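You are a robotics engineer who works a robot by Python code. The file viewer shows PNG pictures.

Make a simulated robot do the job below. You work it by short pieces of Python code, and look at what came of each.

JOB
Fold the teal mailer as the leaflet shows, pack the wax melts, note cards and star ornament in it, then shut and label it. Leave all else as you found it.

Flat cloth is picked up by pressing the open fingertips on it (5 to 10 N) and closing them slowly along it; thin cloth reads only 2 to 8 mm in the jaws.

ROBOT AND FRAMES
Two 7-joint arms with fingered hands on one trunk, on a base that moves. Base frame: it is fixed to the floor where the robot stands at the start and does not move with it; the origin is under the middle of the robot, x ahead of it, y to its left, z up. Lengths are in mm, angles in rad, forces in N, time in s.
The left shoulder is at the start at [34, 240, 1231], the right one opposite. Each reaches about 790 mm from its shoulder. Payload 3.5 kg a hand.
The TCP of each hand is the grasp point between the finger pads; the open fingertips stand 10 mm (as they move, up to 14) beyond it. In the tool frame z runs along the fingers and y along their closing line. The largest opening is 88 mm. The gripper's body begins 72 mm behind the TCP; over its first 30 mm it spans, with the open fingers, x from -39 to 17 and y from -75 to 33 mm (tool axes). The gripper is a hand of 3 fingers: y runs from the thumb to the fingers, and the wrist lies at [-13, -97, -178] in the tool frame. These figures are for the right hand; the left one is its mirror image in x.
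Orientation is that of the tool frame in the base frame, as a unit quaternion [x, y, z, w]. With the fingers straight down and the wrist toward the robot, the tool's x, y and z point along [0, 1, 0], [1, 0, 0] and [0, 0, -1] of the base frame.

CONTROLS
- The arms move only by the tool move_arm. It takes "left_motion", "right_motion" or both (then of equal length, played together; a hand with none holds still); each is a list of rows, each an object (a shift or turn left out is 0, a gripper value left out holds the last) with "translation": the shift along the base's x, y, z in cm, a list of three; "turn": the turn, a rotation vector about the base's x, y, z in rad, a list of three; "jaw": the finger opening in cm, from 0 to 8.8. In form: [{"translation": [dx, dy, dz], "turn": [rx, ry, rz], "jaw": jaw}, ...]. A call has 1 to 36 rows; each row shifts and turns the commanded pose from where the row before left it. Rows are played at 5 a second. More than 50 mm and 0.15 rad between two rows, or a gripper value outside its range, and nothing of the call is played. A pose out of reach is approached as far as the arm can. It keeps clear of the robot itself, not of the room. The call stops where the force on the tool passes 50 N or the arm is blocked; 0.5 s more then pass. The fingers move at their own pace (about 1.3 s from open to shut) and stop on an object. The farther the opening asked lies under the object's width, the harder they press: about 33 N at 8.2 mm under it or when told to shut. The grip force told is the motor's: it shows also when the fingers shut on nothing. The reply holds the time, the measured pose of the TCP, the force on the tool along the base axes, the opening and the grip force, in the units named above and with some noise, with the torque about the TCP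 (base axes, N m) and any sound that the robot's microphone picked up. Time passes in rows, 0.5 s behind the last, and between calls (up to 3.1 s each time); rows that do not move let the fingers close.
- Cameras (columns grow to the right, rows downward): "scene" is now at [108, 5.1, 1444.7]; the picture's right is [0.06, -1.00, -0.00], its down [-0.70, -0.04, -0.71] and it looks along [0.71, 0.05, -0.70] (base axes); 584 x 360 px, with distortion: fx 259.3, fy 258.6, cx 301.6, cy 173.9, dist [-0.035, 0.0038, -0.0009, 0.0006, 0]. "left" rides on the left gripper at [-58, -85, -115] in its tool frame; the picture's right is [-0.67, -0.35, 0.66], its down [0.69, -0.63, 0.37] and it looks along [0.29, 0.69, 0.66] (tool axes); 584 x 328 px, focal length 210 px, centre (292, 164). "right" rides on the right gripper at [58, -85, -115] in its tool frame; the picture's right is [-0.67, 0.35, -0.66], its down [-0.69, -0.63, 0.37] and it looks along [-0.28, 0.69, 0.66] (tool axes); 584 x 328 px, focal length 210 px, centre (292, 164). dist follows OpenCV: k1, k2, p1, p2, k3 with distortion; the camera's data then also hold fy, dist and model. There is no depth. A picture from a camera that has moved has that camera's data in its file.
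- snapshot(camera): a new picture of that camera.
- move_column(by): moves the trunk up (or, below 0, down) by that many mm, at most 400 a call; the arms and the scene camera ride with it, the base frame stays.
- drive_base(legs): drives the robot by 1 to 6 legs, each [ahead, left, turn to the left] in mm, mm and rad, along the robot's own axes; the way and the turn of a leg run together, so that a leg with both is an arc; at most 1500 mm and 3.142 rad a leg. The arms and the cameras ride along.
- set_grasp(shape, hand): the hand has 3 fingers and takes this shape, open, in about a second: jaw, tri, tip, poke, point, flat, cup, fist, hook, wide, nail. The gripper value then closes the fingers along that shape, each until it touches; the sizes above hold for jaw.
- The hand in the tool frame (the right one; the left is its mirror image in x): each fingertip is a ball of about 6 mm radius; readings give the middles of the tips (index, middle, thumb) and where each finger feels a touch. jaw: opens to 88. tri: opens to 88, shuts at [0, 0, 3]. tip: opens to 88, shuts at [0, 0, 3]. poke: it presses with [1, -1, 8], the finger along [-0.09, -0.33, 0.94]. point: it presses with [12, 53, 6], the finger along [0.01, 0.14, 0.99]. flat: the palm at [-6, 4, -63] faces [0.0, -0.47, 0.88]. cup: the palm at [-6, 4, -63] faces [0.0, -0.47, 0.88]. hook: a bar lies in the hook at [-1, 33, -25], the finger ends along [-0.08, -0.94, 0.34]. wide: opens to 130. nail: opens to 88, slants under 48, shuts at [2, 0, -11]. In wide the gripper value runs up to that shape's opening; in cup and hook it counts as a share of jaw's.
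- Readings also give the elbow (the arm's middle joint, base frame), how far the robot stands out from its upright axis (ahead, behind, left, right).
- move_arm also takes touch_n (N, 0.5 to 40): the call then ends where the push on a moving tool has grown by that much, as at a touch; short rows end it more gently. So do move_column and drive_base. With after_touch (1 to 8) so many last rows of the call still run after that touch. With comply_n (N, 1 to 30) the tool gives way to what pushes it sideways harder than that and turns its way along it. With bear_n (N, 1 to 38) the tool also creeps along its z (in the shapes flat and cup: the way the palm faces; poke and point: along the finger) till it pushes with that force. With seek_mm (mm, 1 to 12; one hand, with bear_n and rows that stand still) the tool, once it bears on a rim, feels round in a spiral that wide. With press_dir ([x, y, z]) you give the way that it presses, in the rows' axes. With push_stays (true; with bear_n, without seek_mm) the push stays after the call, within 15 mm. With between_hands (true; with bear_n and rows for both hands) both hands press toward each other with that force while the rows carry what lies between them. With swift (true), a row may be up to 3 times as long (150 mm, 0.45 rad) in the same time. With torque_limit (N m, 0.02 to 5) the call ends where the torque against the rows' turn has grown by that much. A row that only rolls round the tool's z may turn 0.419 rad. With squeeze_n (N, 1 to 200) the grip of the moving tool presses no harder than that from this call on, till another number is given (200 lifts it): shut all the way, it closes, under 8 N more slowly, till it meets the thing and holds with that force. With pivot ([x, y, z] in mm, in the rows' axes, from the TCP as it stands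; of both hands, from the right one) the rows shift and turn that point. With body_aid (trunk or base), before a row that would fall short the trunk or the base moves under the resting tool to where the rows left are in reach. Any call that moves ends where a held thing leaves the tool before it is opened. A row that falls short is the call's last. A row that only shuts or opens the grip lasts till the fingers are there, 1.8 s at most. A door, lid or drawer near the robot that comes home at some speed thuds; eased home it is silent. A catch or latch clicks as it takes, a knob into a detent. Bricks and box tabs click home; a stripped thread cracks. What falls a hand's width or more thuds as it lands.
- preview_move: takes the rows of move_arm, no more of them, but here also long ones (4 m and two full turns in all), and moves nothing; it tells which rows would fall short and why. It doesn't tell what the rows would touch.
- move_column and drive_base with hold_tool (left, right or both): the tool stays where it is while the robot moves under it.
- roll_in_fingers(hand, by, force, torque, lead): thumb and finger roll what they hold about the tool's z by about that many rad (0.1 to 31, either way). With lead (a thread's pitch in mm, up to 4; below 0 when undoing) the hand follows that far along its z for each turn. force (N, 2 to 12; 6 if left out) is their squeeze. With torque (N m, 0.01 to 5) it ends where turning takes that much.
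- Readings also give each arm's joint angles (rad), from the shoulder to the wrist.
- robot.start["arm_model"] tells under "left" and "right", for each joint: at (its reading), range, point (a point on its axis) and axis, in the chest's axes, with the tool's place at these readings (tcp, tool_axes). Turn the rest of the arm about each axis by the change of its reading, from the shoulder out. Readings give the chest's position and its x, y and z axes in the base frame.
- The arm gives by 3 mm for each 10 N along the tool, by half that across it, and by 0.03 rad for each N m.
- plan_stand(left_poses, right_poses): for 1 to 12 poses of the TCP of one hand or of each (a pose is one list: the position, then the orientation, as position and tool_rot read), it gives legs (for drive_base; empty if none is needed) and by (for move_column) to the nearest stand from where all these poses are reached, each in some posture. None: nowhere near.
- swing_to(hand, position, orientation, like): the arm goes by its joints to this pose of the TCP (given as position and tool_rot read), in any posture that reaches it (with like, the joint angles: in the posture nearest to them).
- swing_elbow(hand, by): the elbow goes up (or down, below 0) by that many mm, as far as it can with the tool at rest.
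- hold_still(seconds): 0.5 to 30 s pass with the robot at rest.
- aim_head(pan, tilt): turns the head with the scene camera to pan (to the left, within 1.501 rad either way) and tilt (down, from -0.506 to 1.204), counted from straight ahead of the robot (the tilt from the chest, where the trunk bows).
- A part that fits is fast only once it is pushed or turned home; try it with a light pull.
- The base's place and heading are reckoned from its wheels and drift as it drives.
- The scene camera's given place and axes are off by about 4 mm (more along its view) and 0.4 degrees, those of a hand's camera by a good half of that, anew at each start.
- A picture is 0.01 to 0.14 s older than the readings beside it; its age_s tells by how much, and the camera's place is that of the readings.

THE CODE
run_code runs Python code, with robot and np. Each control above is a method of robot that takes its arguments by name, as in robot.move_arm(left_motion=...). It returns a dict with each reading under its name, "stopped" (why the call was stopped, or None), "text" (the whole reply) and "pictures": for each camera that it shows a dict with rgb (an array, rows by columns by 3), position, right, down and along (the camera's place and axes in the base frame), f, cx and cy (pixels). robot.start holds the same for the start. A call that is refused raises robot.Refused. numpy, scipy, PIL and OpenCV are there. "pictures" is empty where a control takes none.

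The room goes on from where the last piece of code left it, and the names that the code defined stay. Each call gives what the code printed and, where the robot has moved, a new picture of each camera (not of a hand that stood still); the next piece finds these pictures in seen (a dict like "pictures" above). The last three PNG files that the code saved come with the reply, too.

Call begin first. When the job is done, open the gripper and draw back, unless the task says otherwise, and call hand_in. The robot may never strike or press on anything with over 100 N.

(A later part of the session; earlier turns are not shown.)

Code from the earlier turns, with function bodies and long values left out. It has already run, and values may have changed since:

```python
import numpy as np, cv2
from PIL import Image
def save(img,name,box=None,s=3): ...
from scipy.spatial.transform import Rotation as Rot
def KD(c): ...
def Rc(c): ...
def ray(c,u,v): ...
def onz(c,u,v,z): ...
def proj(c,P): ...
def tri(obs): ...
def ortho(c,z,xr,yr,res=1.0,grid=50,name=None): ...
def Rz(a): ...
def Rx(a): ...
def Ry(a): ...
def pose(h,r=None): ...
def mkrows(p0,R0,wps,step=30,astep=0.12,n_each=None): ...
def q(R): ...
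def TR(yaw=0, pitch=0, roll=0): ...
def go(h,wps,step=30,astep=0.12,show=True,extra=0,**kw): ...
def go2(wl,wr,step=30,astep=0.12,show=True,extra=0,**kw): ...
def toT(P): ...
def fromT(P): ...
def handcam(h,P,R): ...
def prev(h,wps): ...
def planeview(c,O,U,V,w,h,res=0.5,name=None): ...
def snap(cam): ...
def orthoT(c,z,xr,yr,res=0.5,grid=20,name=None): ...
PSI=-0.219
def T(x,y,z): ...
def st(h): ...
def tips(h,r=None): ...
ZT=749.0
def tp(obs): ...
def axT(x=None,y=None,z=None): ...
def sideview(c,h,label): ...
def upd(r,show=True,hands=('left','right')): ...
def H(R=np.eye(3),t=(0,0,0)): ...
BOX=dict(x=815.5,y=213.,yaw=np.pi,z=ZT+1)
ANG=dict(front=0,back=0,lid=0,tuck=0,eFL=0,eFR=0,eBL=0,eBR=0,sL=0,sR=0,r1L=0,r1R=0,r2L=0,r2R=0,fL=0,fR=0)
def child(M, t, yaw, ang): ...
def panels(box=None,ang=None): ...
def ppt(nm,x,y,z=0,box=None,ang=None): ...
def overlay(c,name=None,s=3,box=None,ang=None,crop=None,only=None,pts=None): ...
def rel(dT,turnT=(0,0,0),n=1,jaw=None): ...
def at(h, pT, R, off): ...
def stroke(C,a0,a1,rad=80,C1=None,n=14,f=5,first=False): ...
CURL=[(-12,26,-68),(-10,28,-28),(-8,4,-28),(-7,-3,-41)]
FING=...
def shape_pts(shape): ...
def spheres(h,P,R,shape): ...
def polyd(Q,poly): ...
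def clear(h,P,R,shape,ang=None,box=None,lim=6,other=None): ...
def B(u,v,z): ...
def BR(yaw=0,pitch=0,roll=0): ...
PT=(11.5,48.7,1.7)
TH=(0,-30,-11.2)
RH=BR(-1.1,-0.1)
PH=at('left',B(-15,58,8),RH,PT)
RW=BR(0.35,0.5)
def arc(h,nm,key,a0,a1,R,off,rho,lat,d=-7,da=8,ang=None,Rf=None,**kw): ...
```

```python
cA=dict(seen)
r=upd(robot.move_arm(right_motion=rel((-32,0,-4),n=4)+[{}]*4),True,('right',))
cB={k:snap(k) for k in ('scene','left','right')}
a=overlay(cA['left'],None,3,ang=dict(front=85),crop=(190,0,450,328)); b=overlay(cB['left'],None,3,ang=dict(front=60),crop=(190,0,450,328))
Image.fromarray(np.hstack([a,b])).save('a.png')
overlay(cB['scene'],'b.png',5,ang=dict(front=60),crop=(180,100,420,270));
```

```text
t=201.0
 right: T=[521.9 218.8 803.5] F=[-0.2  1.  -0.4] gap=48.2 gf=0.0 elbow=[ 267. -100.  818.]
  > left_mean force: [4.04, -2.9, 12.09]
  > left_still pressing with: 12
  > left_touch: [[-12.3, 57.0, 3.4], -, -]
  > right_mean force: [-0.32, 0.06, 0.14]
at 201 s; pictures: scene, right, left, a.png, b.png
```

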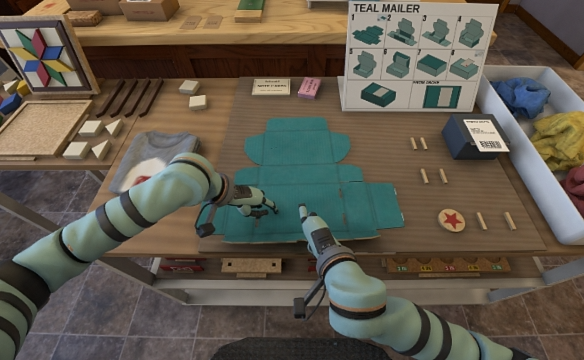

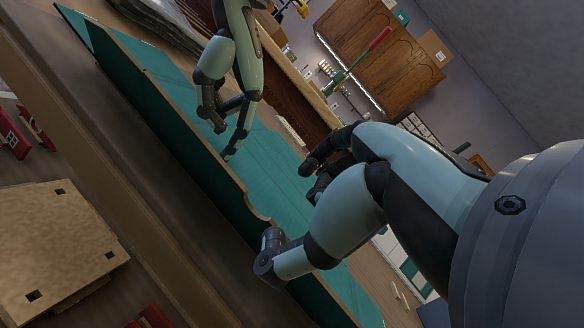

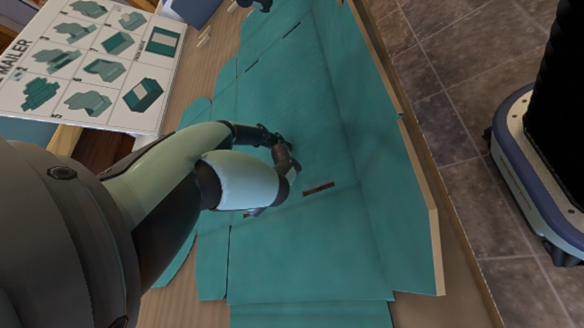

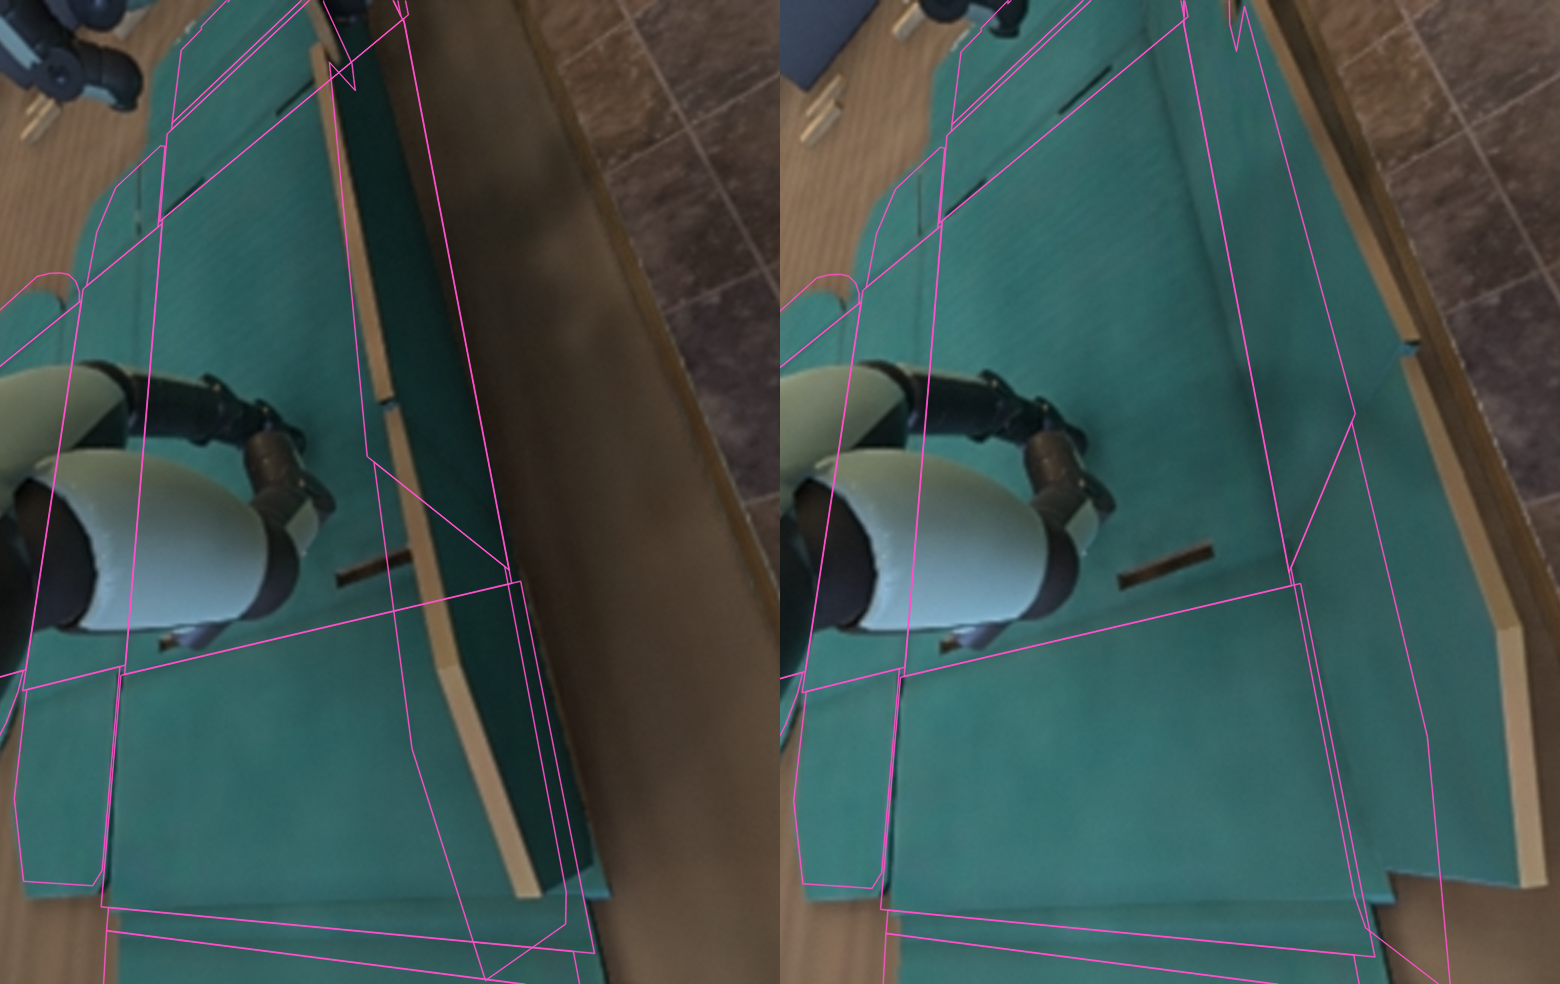

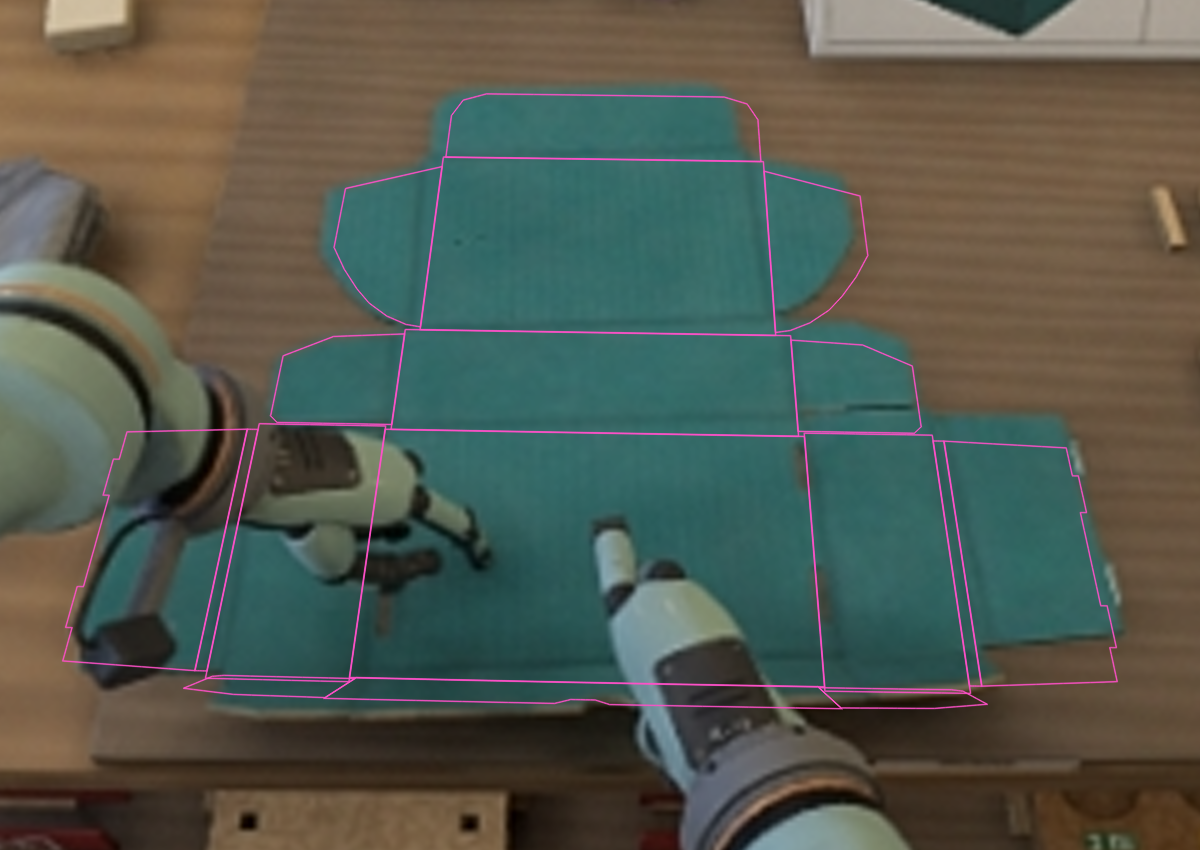

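```python
from scipy.optimize import least_squares
def fit(obs,free,apply=True,ang=None,verbose=True):
    A0=dict(ANG);A0.update(ang or {})
    def unpack(x):
        b=dict(BOX);a=dict(A0)
        for k,v in zip(free,x):
            if k in b: b[k]=v/100 if k=='yaw' else v
            else: a[k]=v
        return b,a
    def res(x):
        b,a=unpack(x); Pn=panels(b,a); o=[]
        for c,nm,xy,uv in obs:
            P=(Pn[nm][0]@np.array([xy[0],xy[1],xy[2] if len(xy)>2 else 0,1.]))[:3]
            o+=list(proj(c,fromT(P))[0]-np.array(uv))
        return np.array(o)
    x0=[(BOX[k]*100 if k=='yaw' else BOX[k]) if k in BOX else A0[k] for k in free]
    s=least_squares(res,x0,loss='soft_l1',f_scale=1.5); b,a=unpack(s.x)
    if verbose: print({k:round(float(b[k] if k in b else a[k]),3 if k=='yaw' else 1) for k in free},'res',np.hypot(*res(s.x).reshape(-1,2).T).round(1))
    if apply: BOX.update(b);ANG.update(a)
    return b,a
c=cB['left']
fit([(c,'base',(-35.5,99.7,1),(318.7,188.3)),(c,'base',(-35.5,-99.7,1),(291.7,30)),(c,'base',(35.5,-99.7,1),(251.7,65.7)),(c,'sL',(65,69,1),(395,301)),(c,'front',(63.5,-103.5),(400,114.3)),(c,'eFL',(38,59),(433.3,209.3)),(c,'eFL',(63,45.5),(441,295.3))],['x','y','yaw','front','eFL'],ang=dict(front=45))
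c=cA['left']
fit([(c,'front',(63.5,-103.5),(190+385/3,400/3)),(c,'eFL',(38,59),(190+447/3,665/3)),(c,'eFL',(63,45.5),(190+528/3,896/3))],['front','eFL'],apply=False,ang=dict(front=75))
overlay(cB['right'],'a.png',3,crop=(0,0,430,328));overlay(cB['left'],'b.png',3,crop=(190,0,450,328));
```

```text
{'x': 602.8, 'y': 231.6, 'yaw': 0.038, 'front': 52.6, 'eFL': -0.3} res [1.3 2.6 2.3 0.7 1.4 0.8 0.4]
{'front': 82.9, 'eFL': -0.0} res [1.1 1.3 0.9]
at 201 s; pictures: a.png, b.png
```

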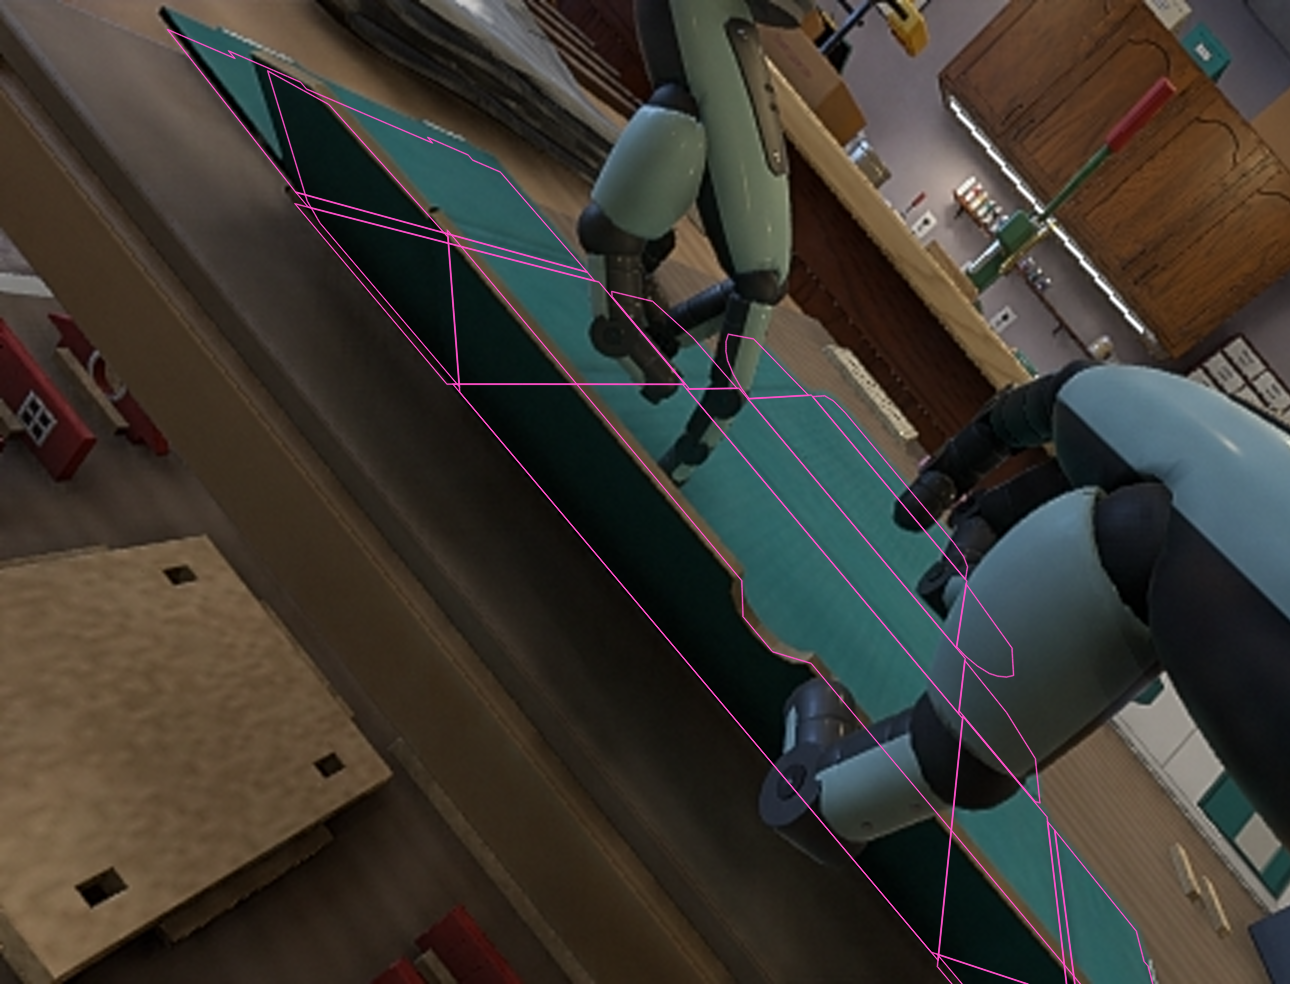

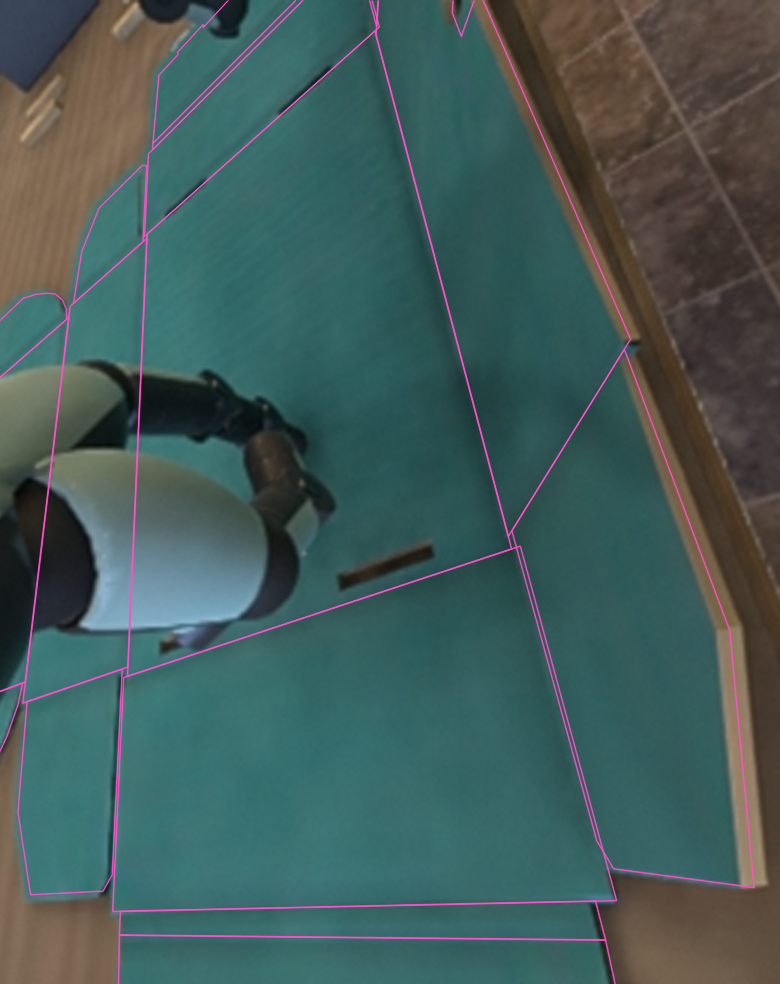

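```python
def hold(h,u,v,R,shape='point',f=12,off=PT,lift=25,via=None):
    P0,R0=pose(h)
    P=at(h,B(u,v,8),R,off)
    w=[(P0+[0,0,lift],R0)]+(via or [])+[(P+[0,0,lift],R),(P+[0,0,4],R)]
    go(h,w,step=20,show=False)
    return upd(robot.move_arm(**{h+'_motion':[{}]*10},bear_n=f,press_dir=[0,0,-1],push_stays=True),True,(h,))
RH=BR(-1.45,-0.2); PH=at('left',B(8,50,8),RH,PT)
RW=BR(0.2,0.5)
for th in (50,90,110,125):
    p=ppt('front',52,16,-7,ang=dict(front=th)); P=at('right',p,RW,TH)
    print(th,p.round(),clear('right',P,RW,'nail48',dict(front=max(th,0)),other=('left',PH,RH,'point')),clear('left',PH,RH,'point',dict(front=th)))
print(prev('left',[(PH,RH)]))
```

```text
50 [498. 212. 785.] [('front', 'th3', 0.0)] [('base', 'idx3', -0.0), ('table', 'idx3', 2.0)]
90 [530. 213. 802.] [('front', 'th3', -0.1)] [('base', 'idx3', -0.0), ('table', 'idx3', 2.0)]
110 [548. 214. 801.] [('front', 'th3', -0.1)] [('base', 'idx3', -0.0), ('table', 'idx3', 2.0)]
125 [561. 214. 797.] [('front', 'th3', -0.2)] [('base', 'idx3', -0.0), ('table', 'idx3', 2.0)]
every row is in reach
left fingertips at the last pose, as now bent (base frame): [[654.0, 141.0, 751.0], [677.0, 186.0, 812.0], [652.0, 162.0, 780.0]]
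at 201 s; pictures: scene
```

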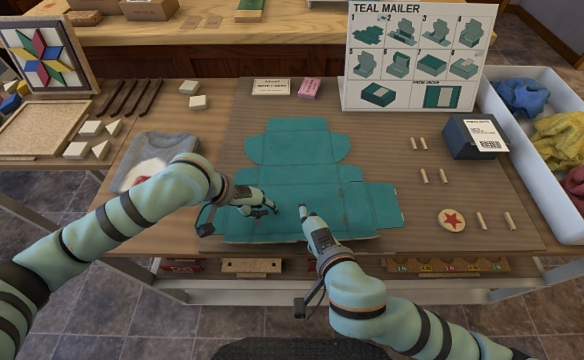

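```python
hold('left',8,50,RH,f=14)
r=go('right',arc('right','front','front',45,90,RW,TH,52,16),extra=2)
r=go('right',arc('right','front','front',90,123,RW,TH,52,16),extra=3)
print(tips('right')[2])
cA={k:snap(k) for k in ('scene','left','right')}
r=go('right',arc('right','front','front',120,75,RW,TH,52,16,da=12),extra=3)
cB={k:snap(k) for k in ('scene','left','right')}
a=overlay(cA['left'],None,3,ang=dict(front=120),crop=(190,0,450,328)); b=overlay(cB['left'],None,3,ang=dict(front=90),crop=(190,0,450,328))
Image.fromarray(np.hstack([a,b])).save('a.png')
```

```text
t=205.1
 left: T=[611.5 333.3 766.6] F=[-1.   3.3 13.8] gap=80.5 gf=0.2 elbow=[430. 610. 947.]
  > left_mean force: [0.57, 3.2, 12.78]
  > left_still pressing with: 14
  > left_touch: [[-11.2, 57.0, 3.9], -, -]
  > right_mean force: [-0.19, 0.07, -0.01]
  > left_still pressing with: 14
t=207.4
 right: T=[560.5 220.3 807.5] F=[-4.  -1.6 -1.3] gap=48.2 gf=0.1 elbow=[280. -75. 818.]
  > left_mean force: [1.94, 2.77, 12.36]
  > left_still pressing with: 14
  > left_touch: [[-11.4, 58.6, 3.5], -, -]
  > right_mean force: [-4.04, -0.76, -1.86]
  > right_touch: [-, -, [-2.6, -28.1, -4.4]]
  > left_still pressing with: 14
t=209.7
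 right: T=[587.8 220.7 801.8] F=[-3.2  1.8  1.9] gap=47.8 gf=0.1 elbow=[304. -77. 822.]
  > left_mean force: [4.29, 0.23, 14.19]
  > left_still pressing with: 14
  > left_touch: [[-11.0, 58.4, 3.1], -, -]
  > right_mean force: [-3.93, 2.43, 1.54]
  > right_touch: [-, -, [-1.9, -27.1, -4.3]]
[558.196 213.652 797.509]
  > left_still pressing with: 14
t=211.4
 right: T=[548.2 220.5 803.4] F=[-0.   0.5 -1.2] gap=47.9 gf=0.0 elbow=[269. -76. 815.]
  > left_mean force: [3.06, -1.68, 13.12]
  > left_still pressing with: 14
  > left_touch: [[-11.4, 58.2, 3.9], -, -]
  > right_mean force: [-0.04, -0.46, 0.21]
at 211 s; pictures: scene, right, left, a.png
```

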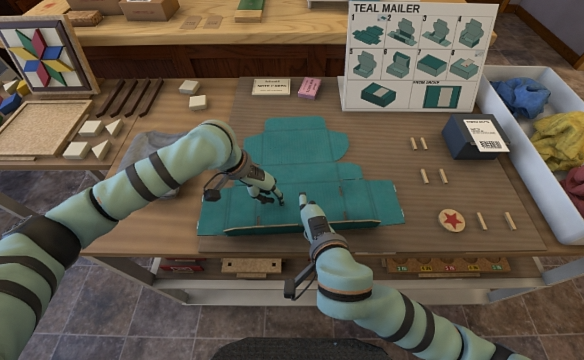

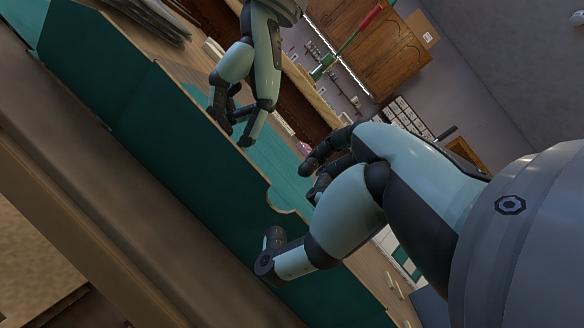

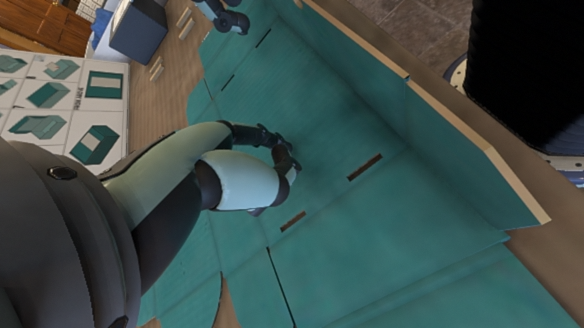

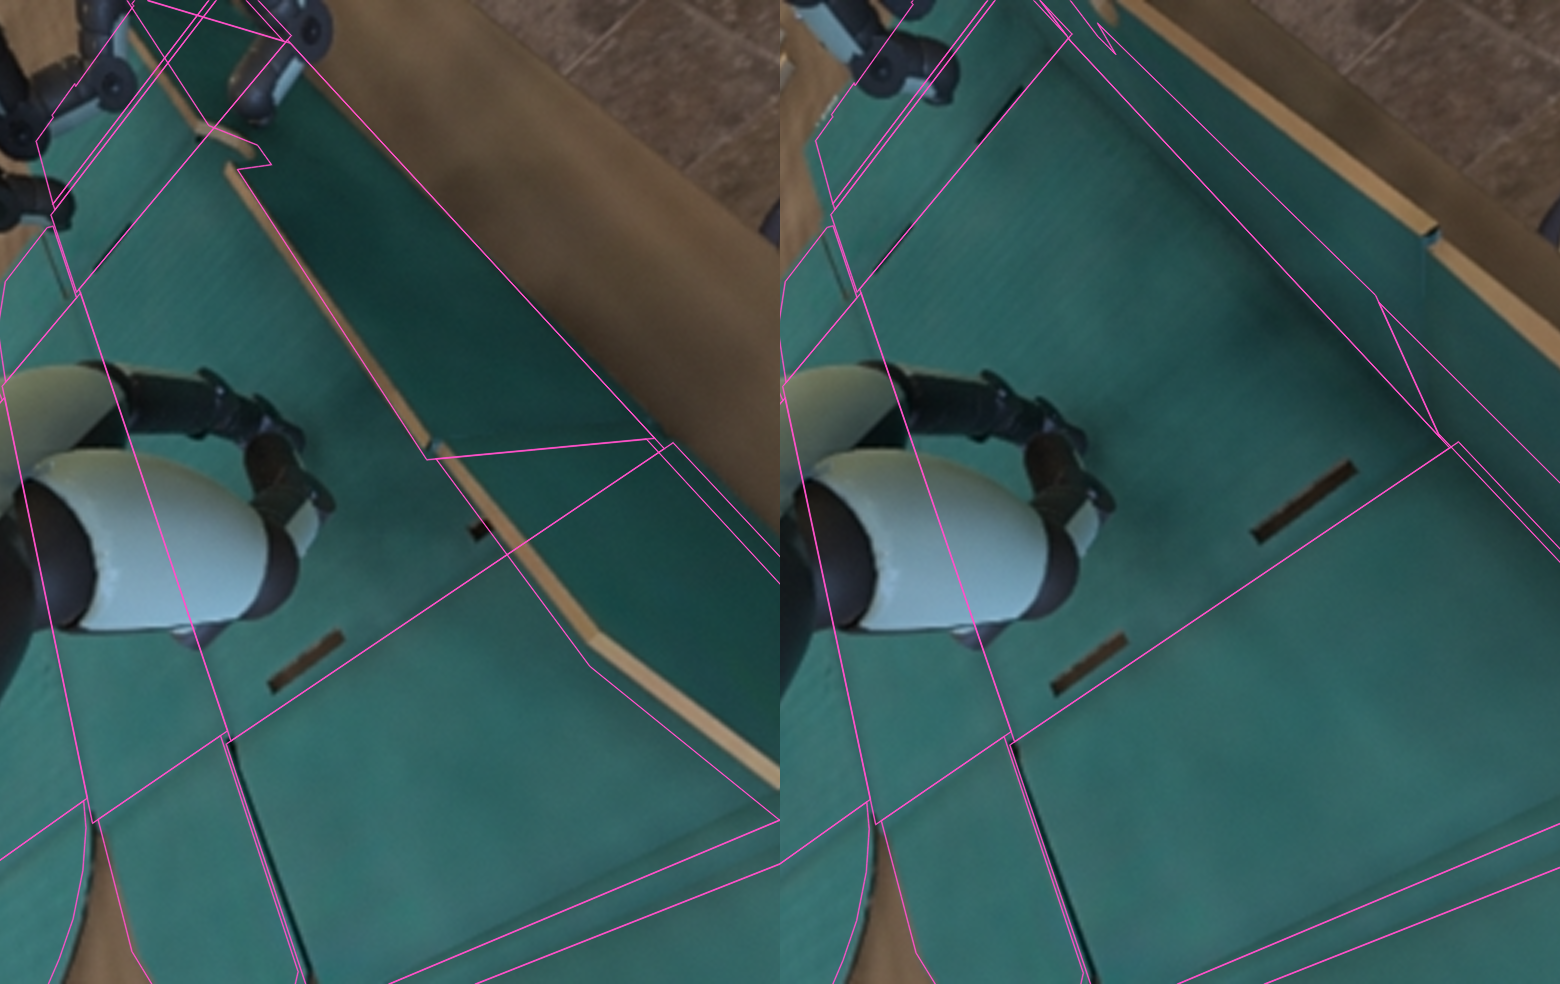

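```python
c=cB['left']
fit([(c,'base',(-35.5,99.7,1),(364.3,167.3)),(c,'base',(35.5,99.7,1),(293,221.7)),(c,'base',(-35.5,-99.7,1),(263,38.3)),(c,'base',(35.5,-99.7,1),(227.7,83)),(c,'sL',(65,69,1),(511,238)),(c,'front',(63.5,-103.5),(407,77.3)),(c,'eFL',(38,59),(489,149)),(c,'eFL',(63,45.5),(547,222))],['x','y','yaw','front','eFL'],ang=dict(front=80))
c=cA['left']
fit([(c,'front',(63.5,-103.5),(190+433/3,444/3)),(c,'eFL',(38,59),(190+594/3,638/3)),(c,'front',(63.5,-11),(190+228/3,165/3))],['front','eFL'],apply=False,ang=dict(front=115));
```

```text
{'x': 605.2, 'y': 230.3, 'yaw': 0.067, 'front': 81.4, 'eFL': 0.2} res [1.5 2.2 2.4 1.7 1.  2.5 0.5 1.3]
{'front': 119.0, 'eFL': -0.2} res [2.8 0.1 0.4]
at 211 s; pictures: none, as the robot has not moved
```

```python
p=ppt('front',52,16,-7,ang=dict(front=132)); P=at('right',p,RW,TH)
print(clear('right',P,RW,'nail48',dict(front=130),other=('left',*pose('left'),'point')),clear('left',*pose('left'),'point',dict(front=130)))
r=go('right',arc('right','front','front',78,131,RW,TH,52,10),extra=3)
cA={k:snap(k) for k in ('left',)}
r=go('right',arc('right','front','front',125,75,RW,TH,52,10,da=12),extra=3)
cB={k:snap(k) for k in ('scene','left','right')}
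a=overlay(cA['left'],None,3,ang=dict(front=128),crop=(190,0,450,328)); b=overlay(cB['left'],None,3,ang=dict(front=90),crop=(190,0,450,328))
Image.fromarray(np.hstack([a,b])).save('a.png')
```

```text
[('front', 'th3', -2.0)] [('base', 'idx3', -0.5), ('table', 'idx3', 1.5)]
  > left_still pressing with: 14
t=213.9
 right: T=[598.1 225.5 797.9] F=[-3.7 -0.1  1.8] gap=48.6 gf=0.0 elbow=[308. -73. 822.]
  > left_mean force: [3.53, 0.0, 14.69]
  > left_still pressing with: 14
  > left_touch: [[-10.5, 57.7, 4.4], -, -]
  > right_mean force: [-5.03, 1.18, 1.85]
  > right_touch: [-, -, [-2.7, -27.0, -3.6]]
  > left_still pressing with: 14
t=216.2
 right: T=[551.  221.2 802.8] F=[ 0.6 -0.1  0.1] gap=48.1 gf=0.0 elbow=[271. -77. 814.]
  > left_mean force: [2.38, -0.2, 13.95]
  > left_still pressing with: 14
  > left_touch: [[-10.9, 58.3, 4.0], -, -]
  > right_mean force: [0.19, 0.14, -0.13]
at 216 s; pictures: scene, a.png
```

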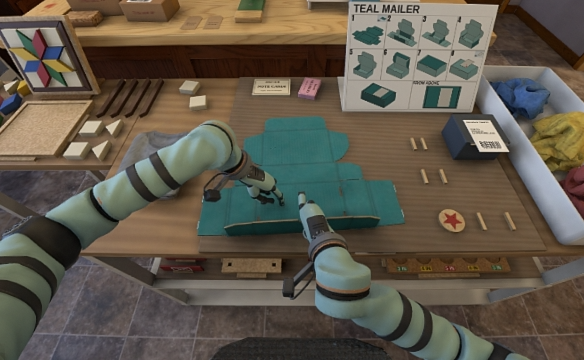

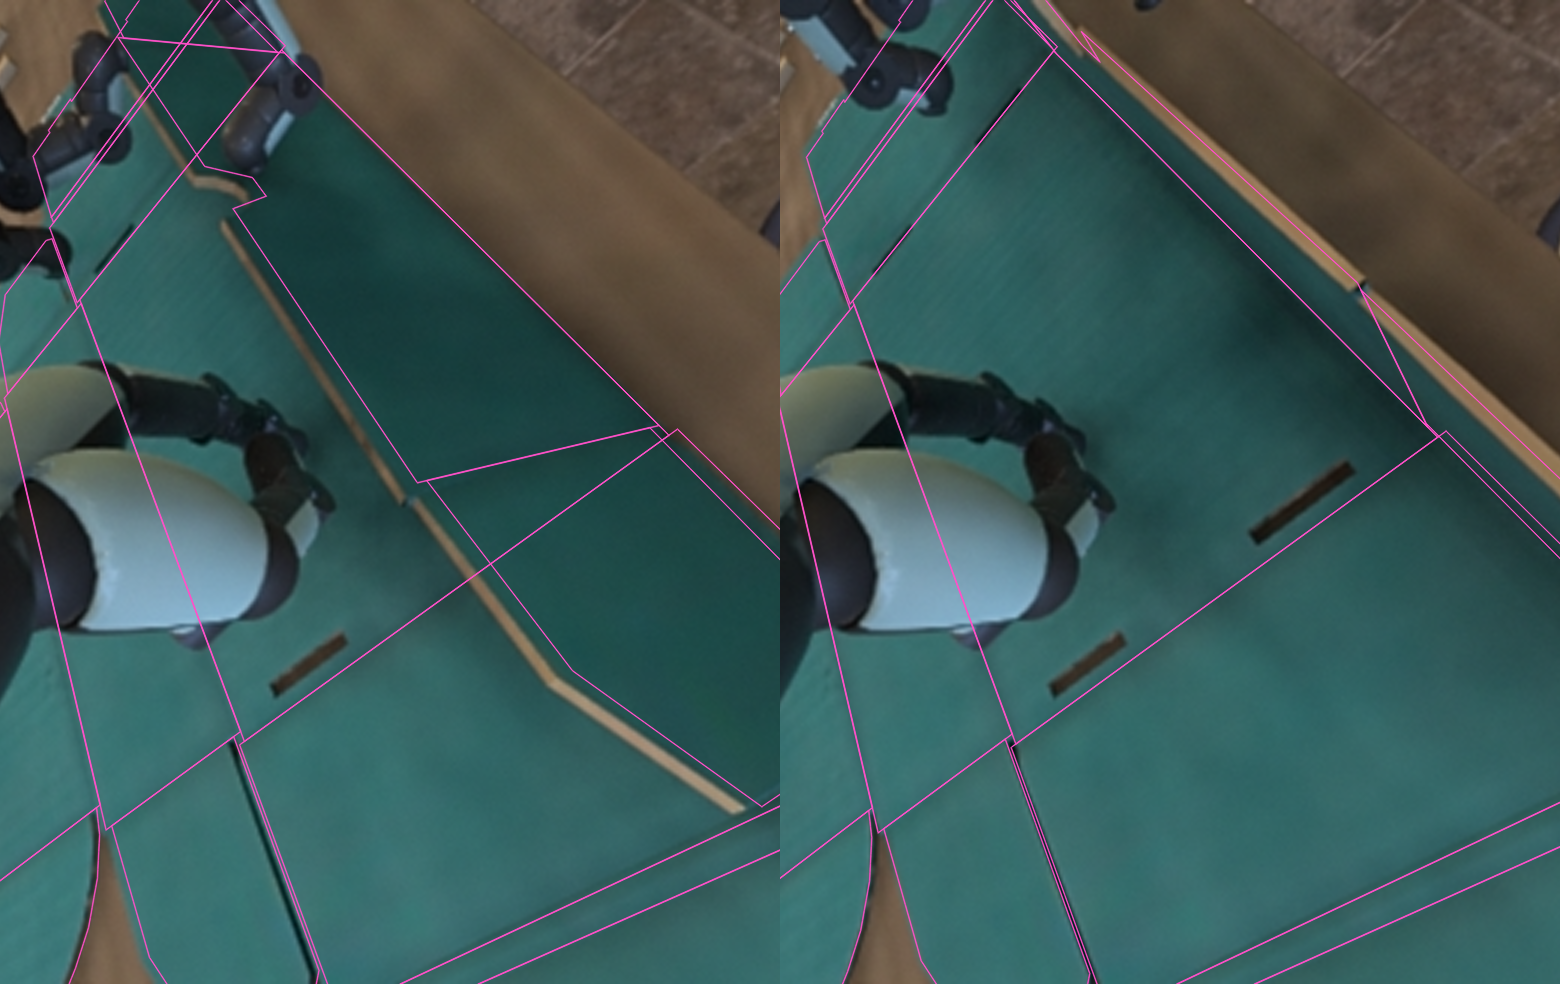

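```python
ANG['front']=91;ANG['eFL']=0
def RotT(axis,a):
    ax=fromT(Rz(BOX['yaw'])@np.array(axis,float)); return Rot.from_rotvec(ax/np.linalg.norm(ax)*a).as_matrix()
def prevs(h,wps):
    rows=mkrows(*pose(h),wps,step=1e4,astep=10)
    t=robot.preview_move(**{h+'_motion':rows[:36]})['text']
    return '\n'.join(l for l in t.split('\n') if 'fingertips at' not in l)
R1=BR(1.15,0.25)
w=[(at('right',B(-60,-120,150),BR(0.6,0.3),TH),BR(0.6,0.3)),(at('right',B(205,-170,60),R1,TH),R1),(at('right',B(205,-170,6),R1,TH),R1),(at('right',B(212,-137,6),R1,TH),R1)]
for th in (5,20,40,60,80,90):
    R=RotT((0,-1,0),np.radians(th)*0.8)@BR(1.15,0.4)
    p=ppt('fR',42,80,-7,ang=dict(back=th)); P=at('right',p,R,TH); w.append((P,R))
    print(th,p.round(),clear('right',P,R,'nail48',dict(back=th),other=('left',*pose('left'),'point')),clear('left',*pose('left'),'point',dict(back=th)))
print(prevs('right',w))
```

```text
5 [825. 107. 756.] [('fR', 'th2', -3.9), ('fR', 'th3', -2.1), ('table', 'th2', -0.9), ('table', 'th3', -0.9)] [('base', 'idx3', -0.4), ('table', 'idx3', 1.6)]
20 [819. 107. 793.] [('fR', 'th2', -3.7), ('fR', 'th3', -2.4)] [('base', 'idx3', -0.4), ('table', 'idx3', 1.6)]
40 [796. 105. 838.] [('lid', 'idx3', 5.6), ('fR', 'th2', -3.5), ('fR', 'th3', -2.8)] [('base', 'idx3', -0.4), ('table', 'idx3', 1.6)]
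60 [759. 103. 872.] [('lid', 'idx3', 3.9), ('fR', 'th2', -3.3), ('fR', 'th3', -3.1)] [('base', 'idx3', -0.4), ('table', 'idx3', 1.6)]
80 [713. 100. 891.] [('lid', 'idx3', 2.0), ('fR', 'idx3', 5.1), ('fR', 'th2', -3.1), ('fR', 'th3', -3.5)] [('base', 'idx3', -0.4), ('table', 'idx3', 1.6)]
90 [688.  98. 894.] [('lid', 'idx3', 1.1), ('fR', 'idx3', 4.4), ('fR', 'th2', -3.0), ('fR', 'th3', -3.7)] [('base', 'idx3', -0.4), ('fL', 'wrist', 3.3), ('table', 'idx3', 1.6)]
right hand would fall short: row 2, 3, 4, 5 (row 2: the arm is stretched; short by 7.0 mm and 0.017 rad; another posture of the arm reaches the last pose; with body_aid the robot looks for a place from which the rows are in reach)
at 216 s; pictures: scene
```

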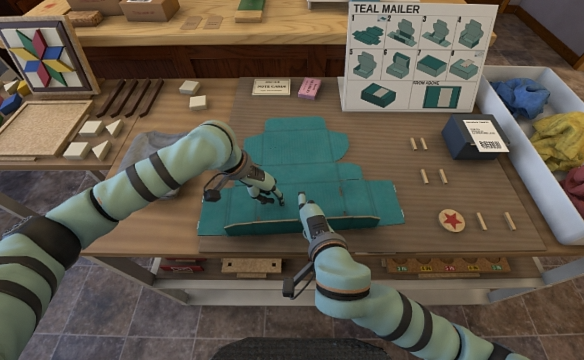

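```python
c1=snap('left')
r=go('right',[(pose('right')[0]+fromT([-15,0,0]),None),(at('right',B(-85,-60,130),BR(0.4,0.3),TH),BR(0.4,0.3)),(at('right',B(60,-230,110),BR(0.7,0.2),TH),BR(0.7,0.2))],show=False)
r=go('left',[(pose('left')[0]+[0,0,40],None),(pose('left')[0]+fromT([-20,40,110]),BR(-1.45,-0.5))])
c2=snap('left')
save(np.vstack([c1['rgb'],c2['rgb']]),'a.png',None,2)
```

```text
> left_still pressing with: 14
  > left_still pressing with: 14
t=220.7
 left: T=[590.5 372.7 871.1] F=[ 0.1 -0.5  0.2] gap=0.0 gf=0.1 elbow=[ 470.  624. 1047.]
at 221 s; pictures: scene, right, left, a.png
```

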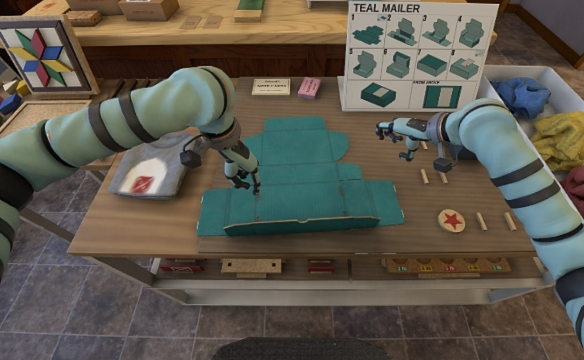

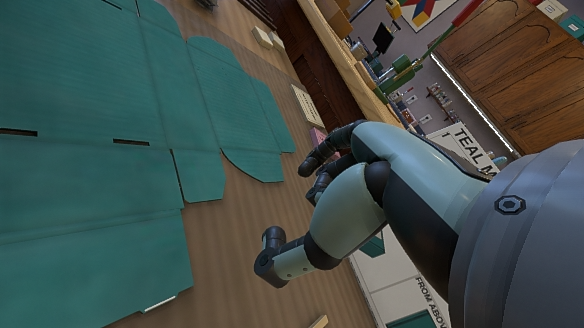

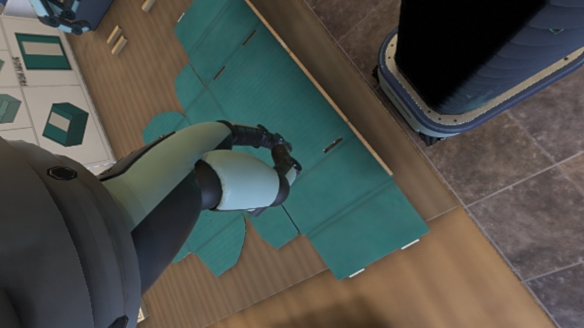

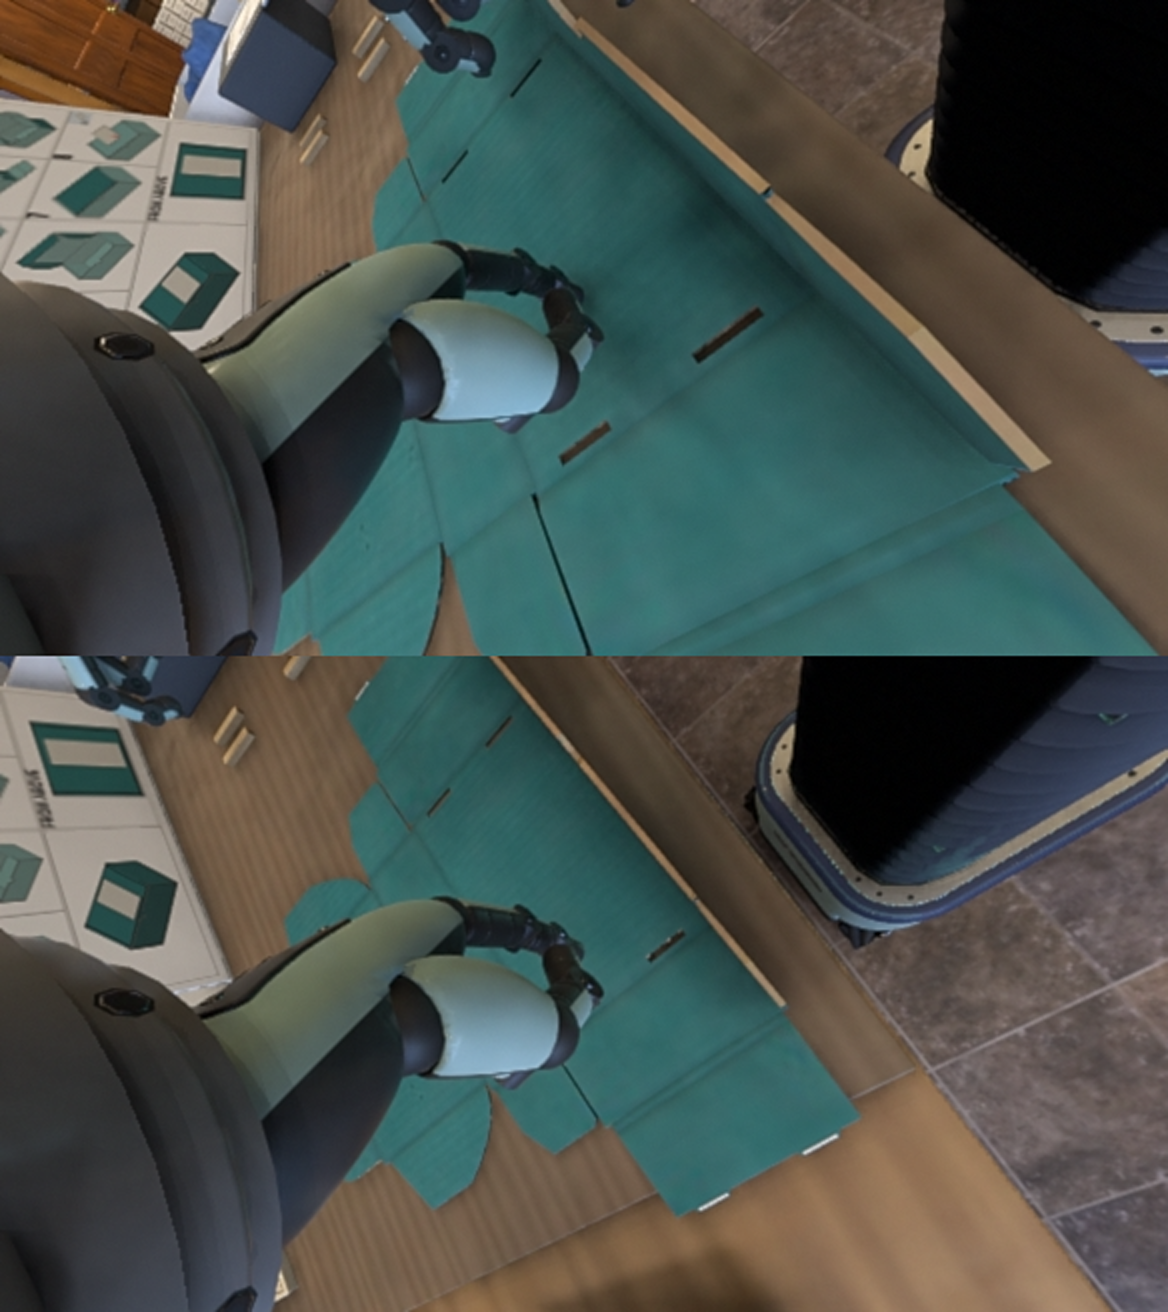

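```python
for u,v in ((858,946),(748,810)):
    print('wheel',toT(onz(c2,u/2,(v-656)/2,0)),toT(onz(c2,u/2,(v-656)/2,50)))
for z in (200,300,400): print('rim',z,toT(onz(c2,810/2,(870-656)/2,z)),toT(onz(c2,757/2,(785-656)/2,z)))
print(tp([(c1,916/2,146/2),(c2,778/2,(772-656)/2)]))
```

```text
wheel [333.567 410.263   0.   ] [343.383 408.651  50.   ]
wheel [338.559  33.002  -0.   ] [348.129  50.007  50.   ]
rim 200 [358.883 254.543 200.   ] [341.075  73.712 200.   ]
rim 300 [380.231 269.676 300.   ] [364.613 111.082 300.   ]
rim 400 [401.578 284.809 400.   ] [388.15  148.452 400.   ]
(array([389.5, 192.7, 508.4]), array([1.1, 1.1]))
at 221 s; pictures: none, as the robot has not moved
```

```python
r=upd(robot.drive_base(legs=[[50,0,0]]))
print(toT(r['robot x, y, heading'][:2]+[0]),r['robot x, y, heading'],r['trunk travel left (down, up)'])
cB={k:snap(k) for k in ('scene','left','right')}
overlay(cB['left'],'a.png',3.5,crop=(120,0,480,328));overlay(cB['right'],'b.png',3.5,crop=(0,0,360,328));
```

```text
t=222.3
 left: T=[641.3 371.9 872.7] F=[-0.9 -0.2 -0.3] gap=0.0 gf=0.1 elbow=[ 522.  624. 1049.]
 right: T=[756.1  26.5 853.7] F=[-0.5  1.3  0.1] gap=47.8 gf=0.0 elbow=[ 423. -194.  921.]
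[182.982 226.872   0.   ] [227.9, 181.7, -0.215] [-187.0, 267.0]
at 222 s; pictures: scene, right, left, a.png, b.png
```

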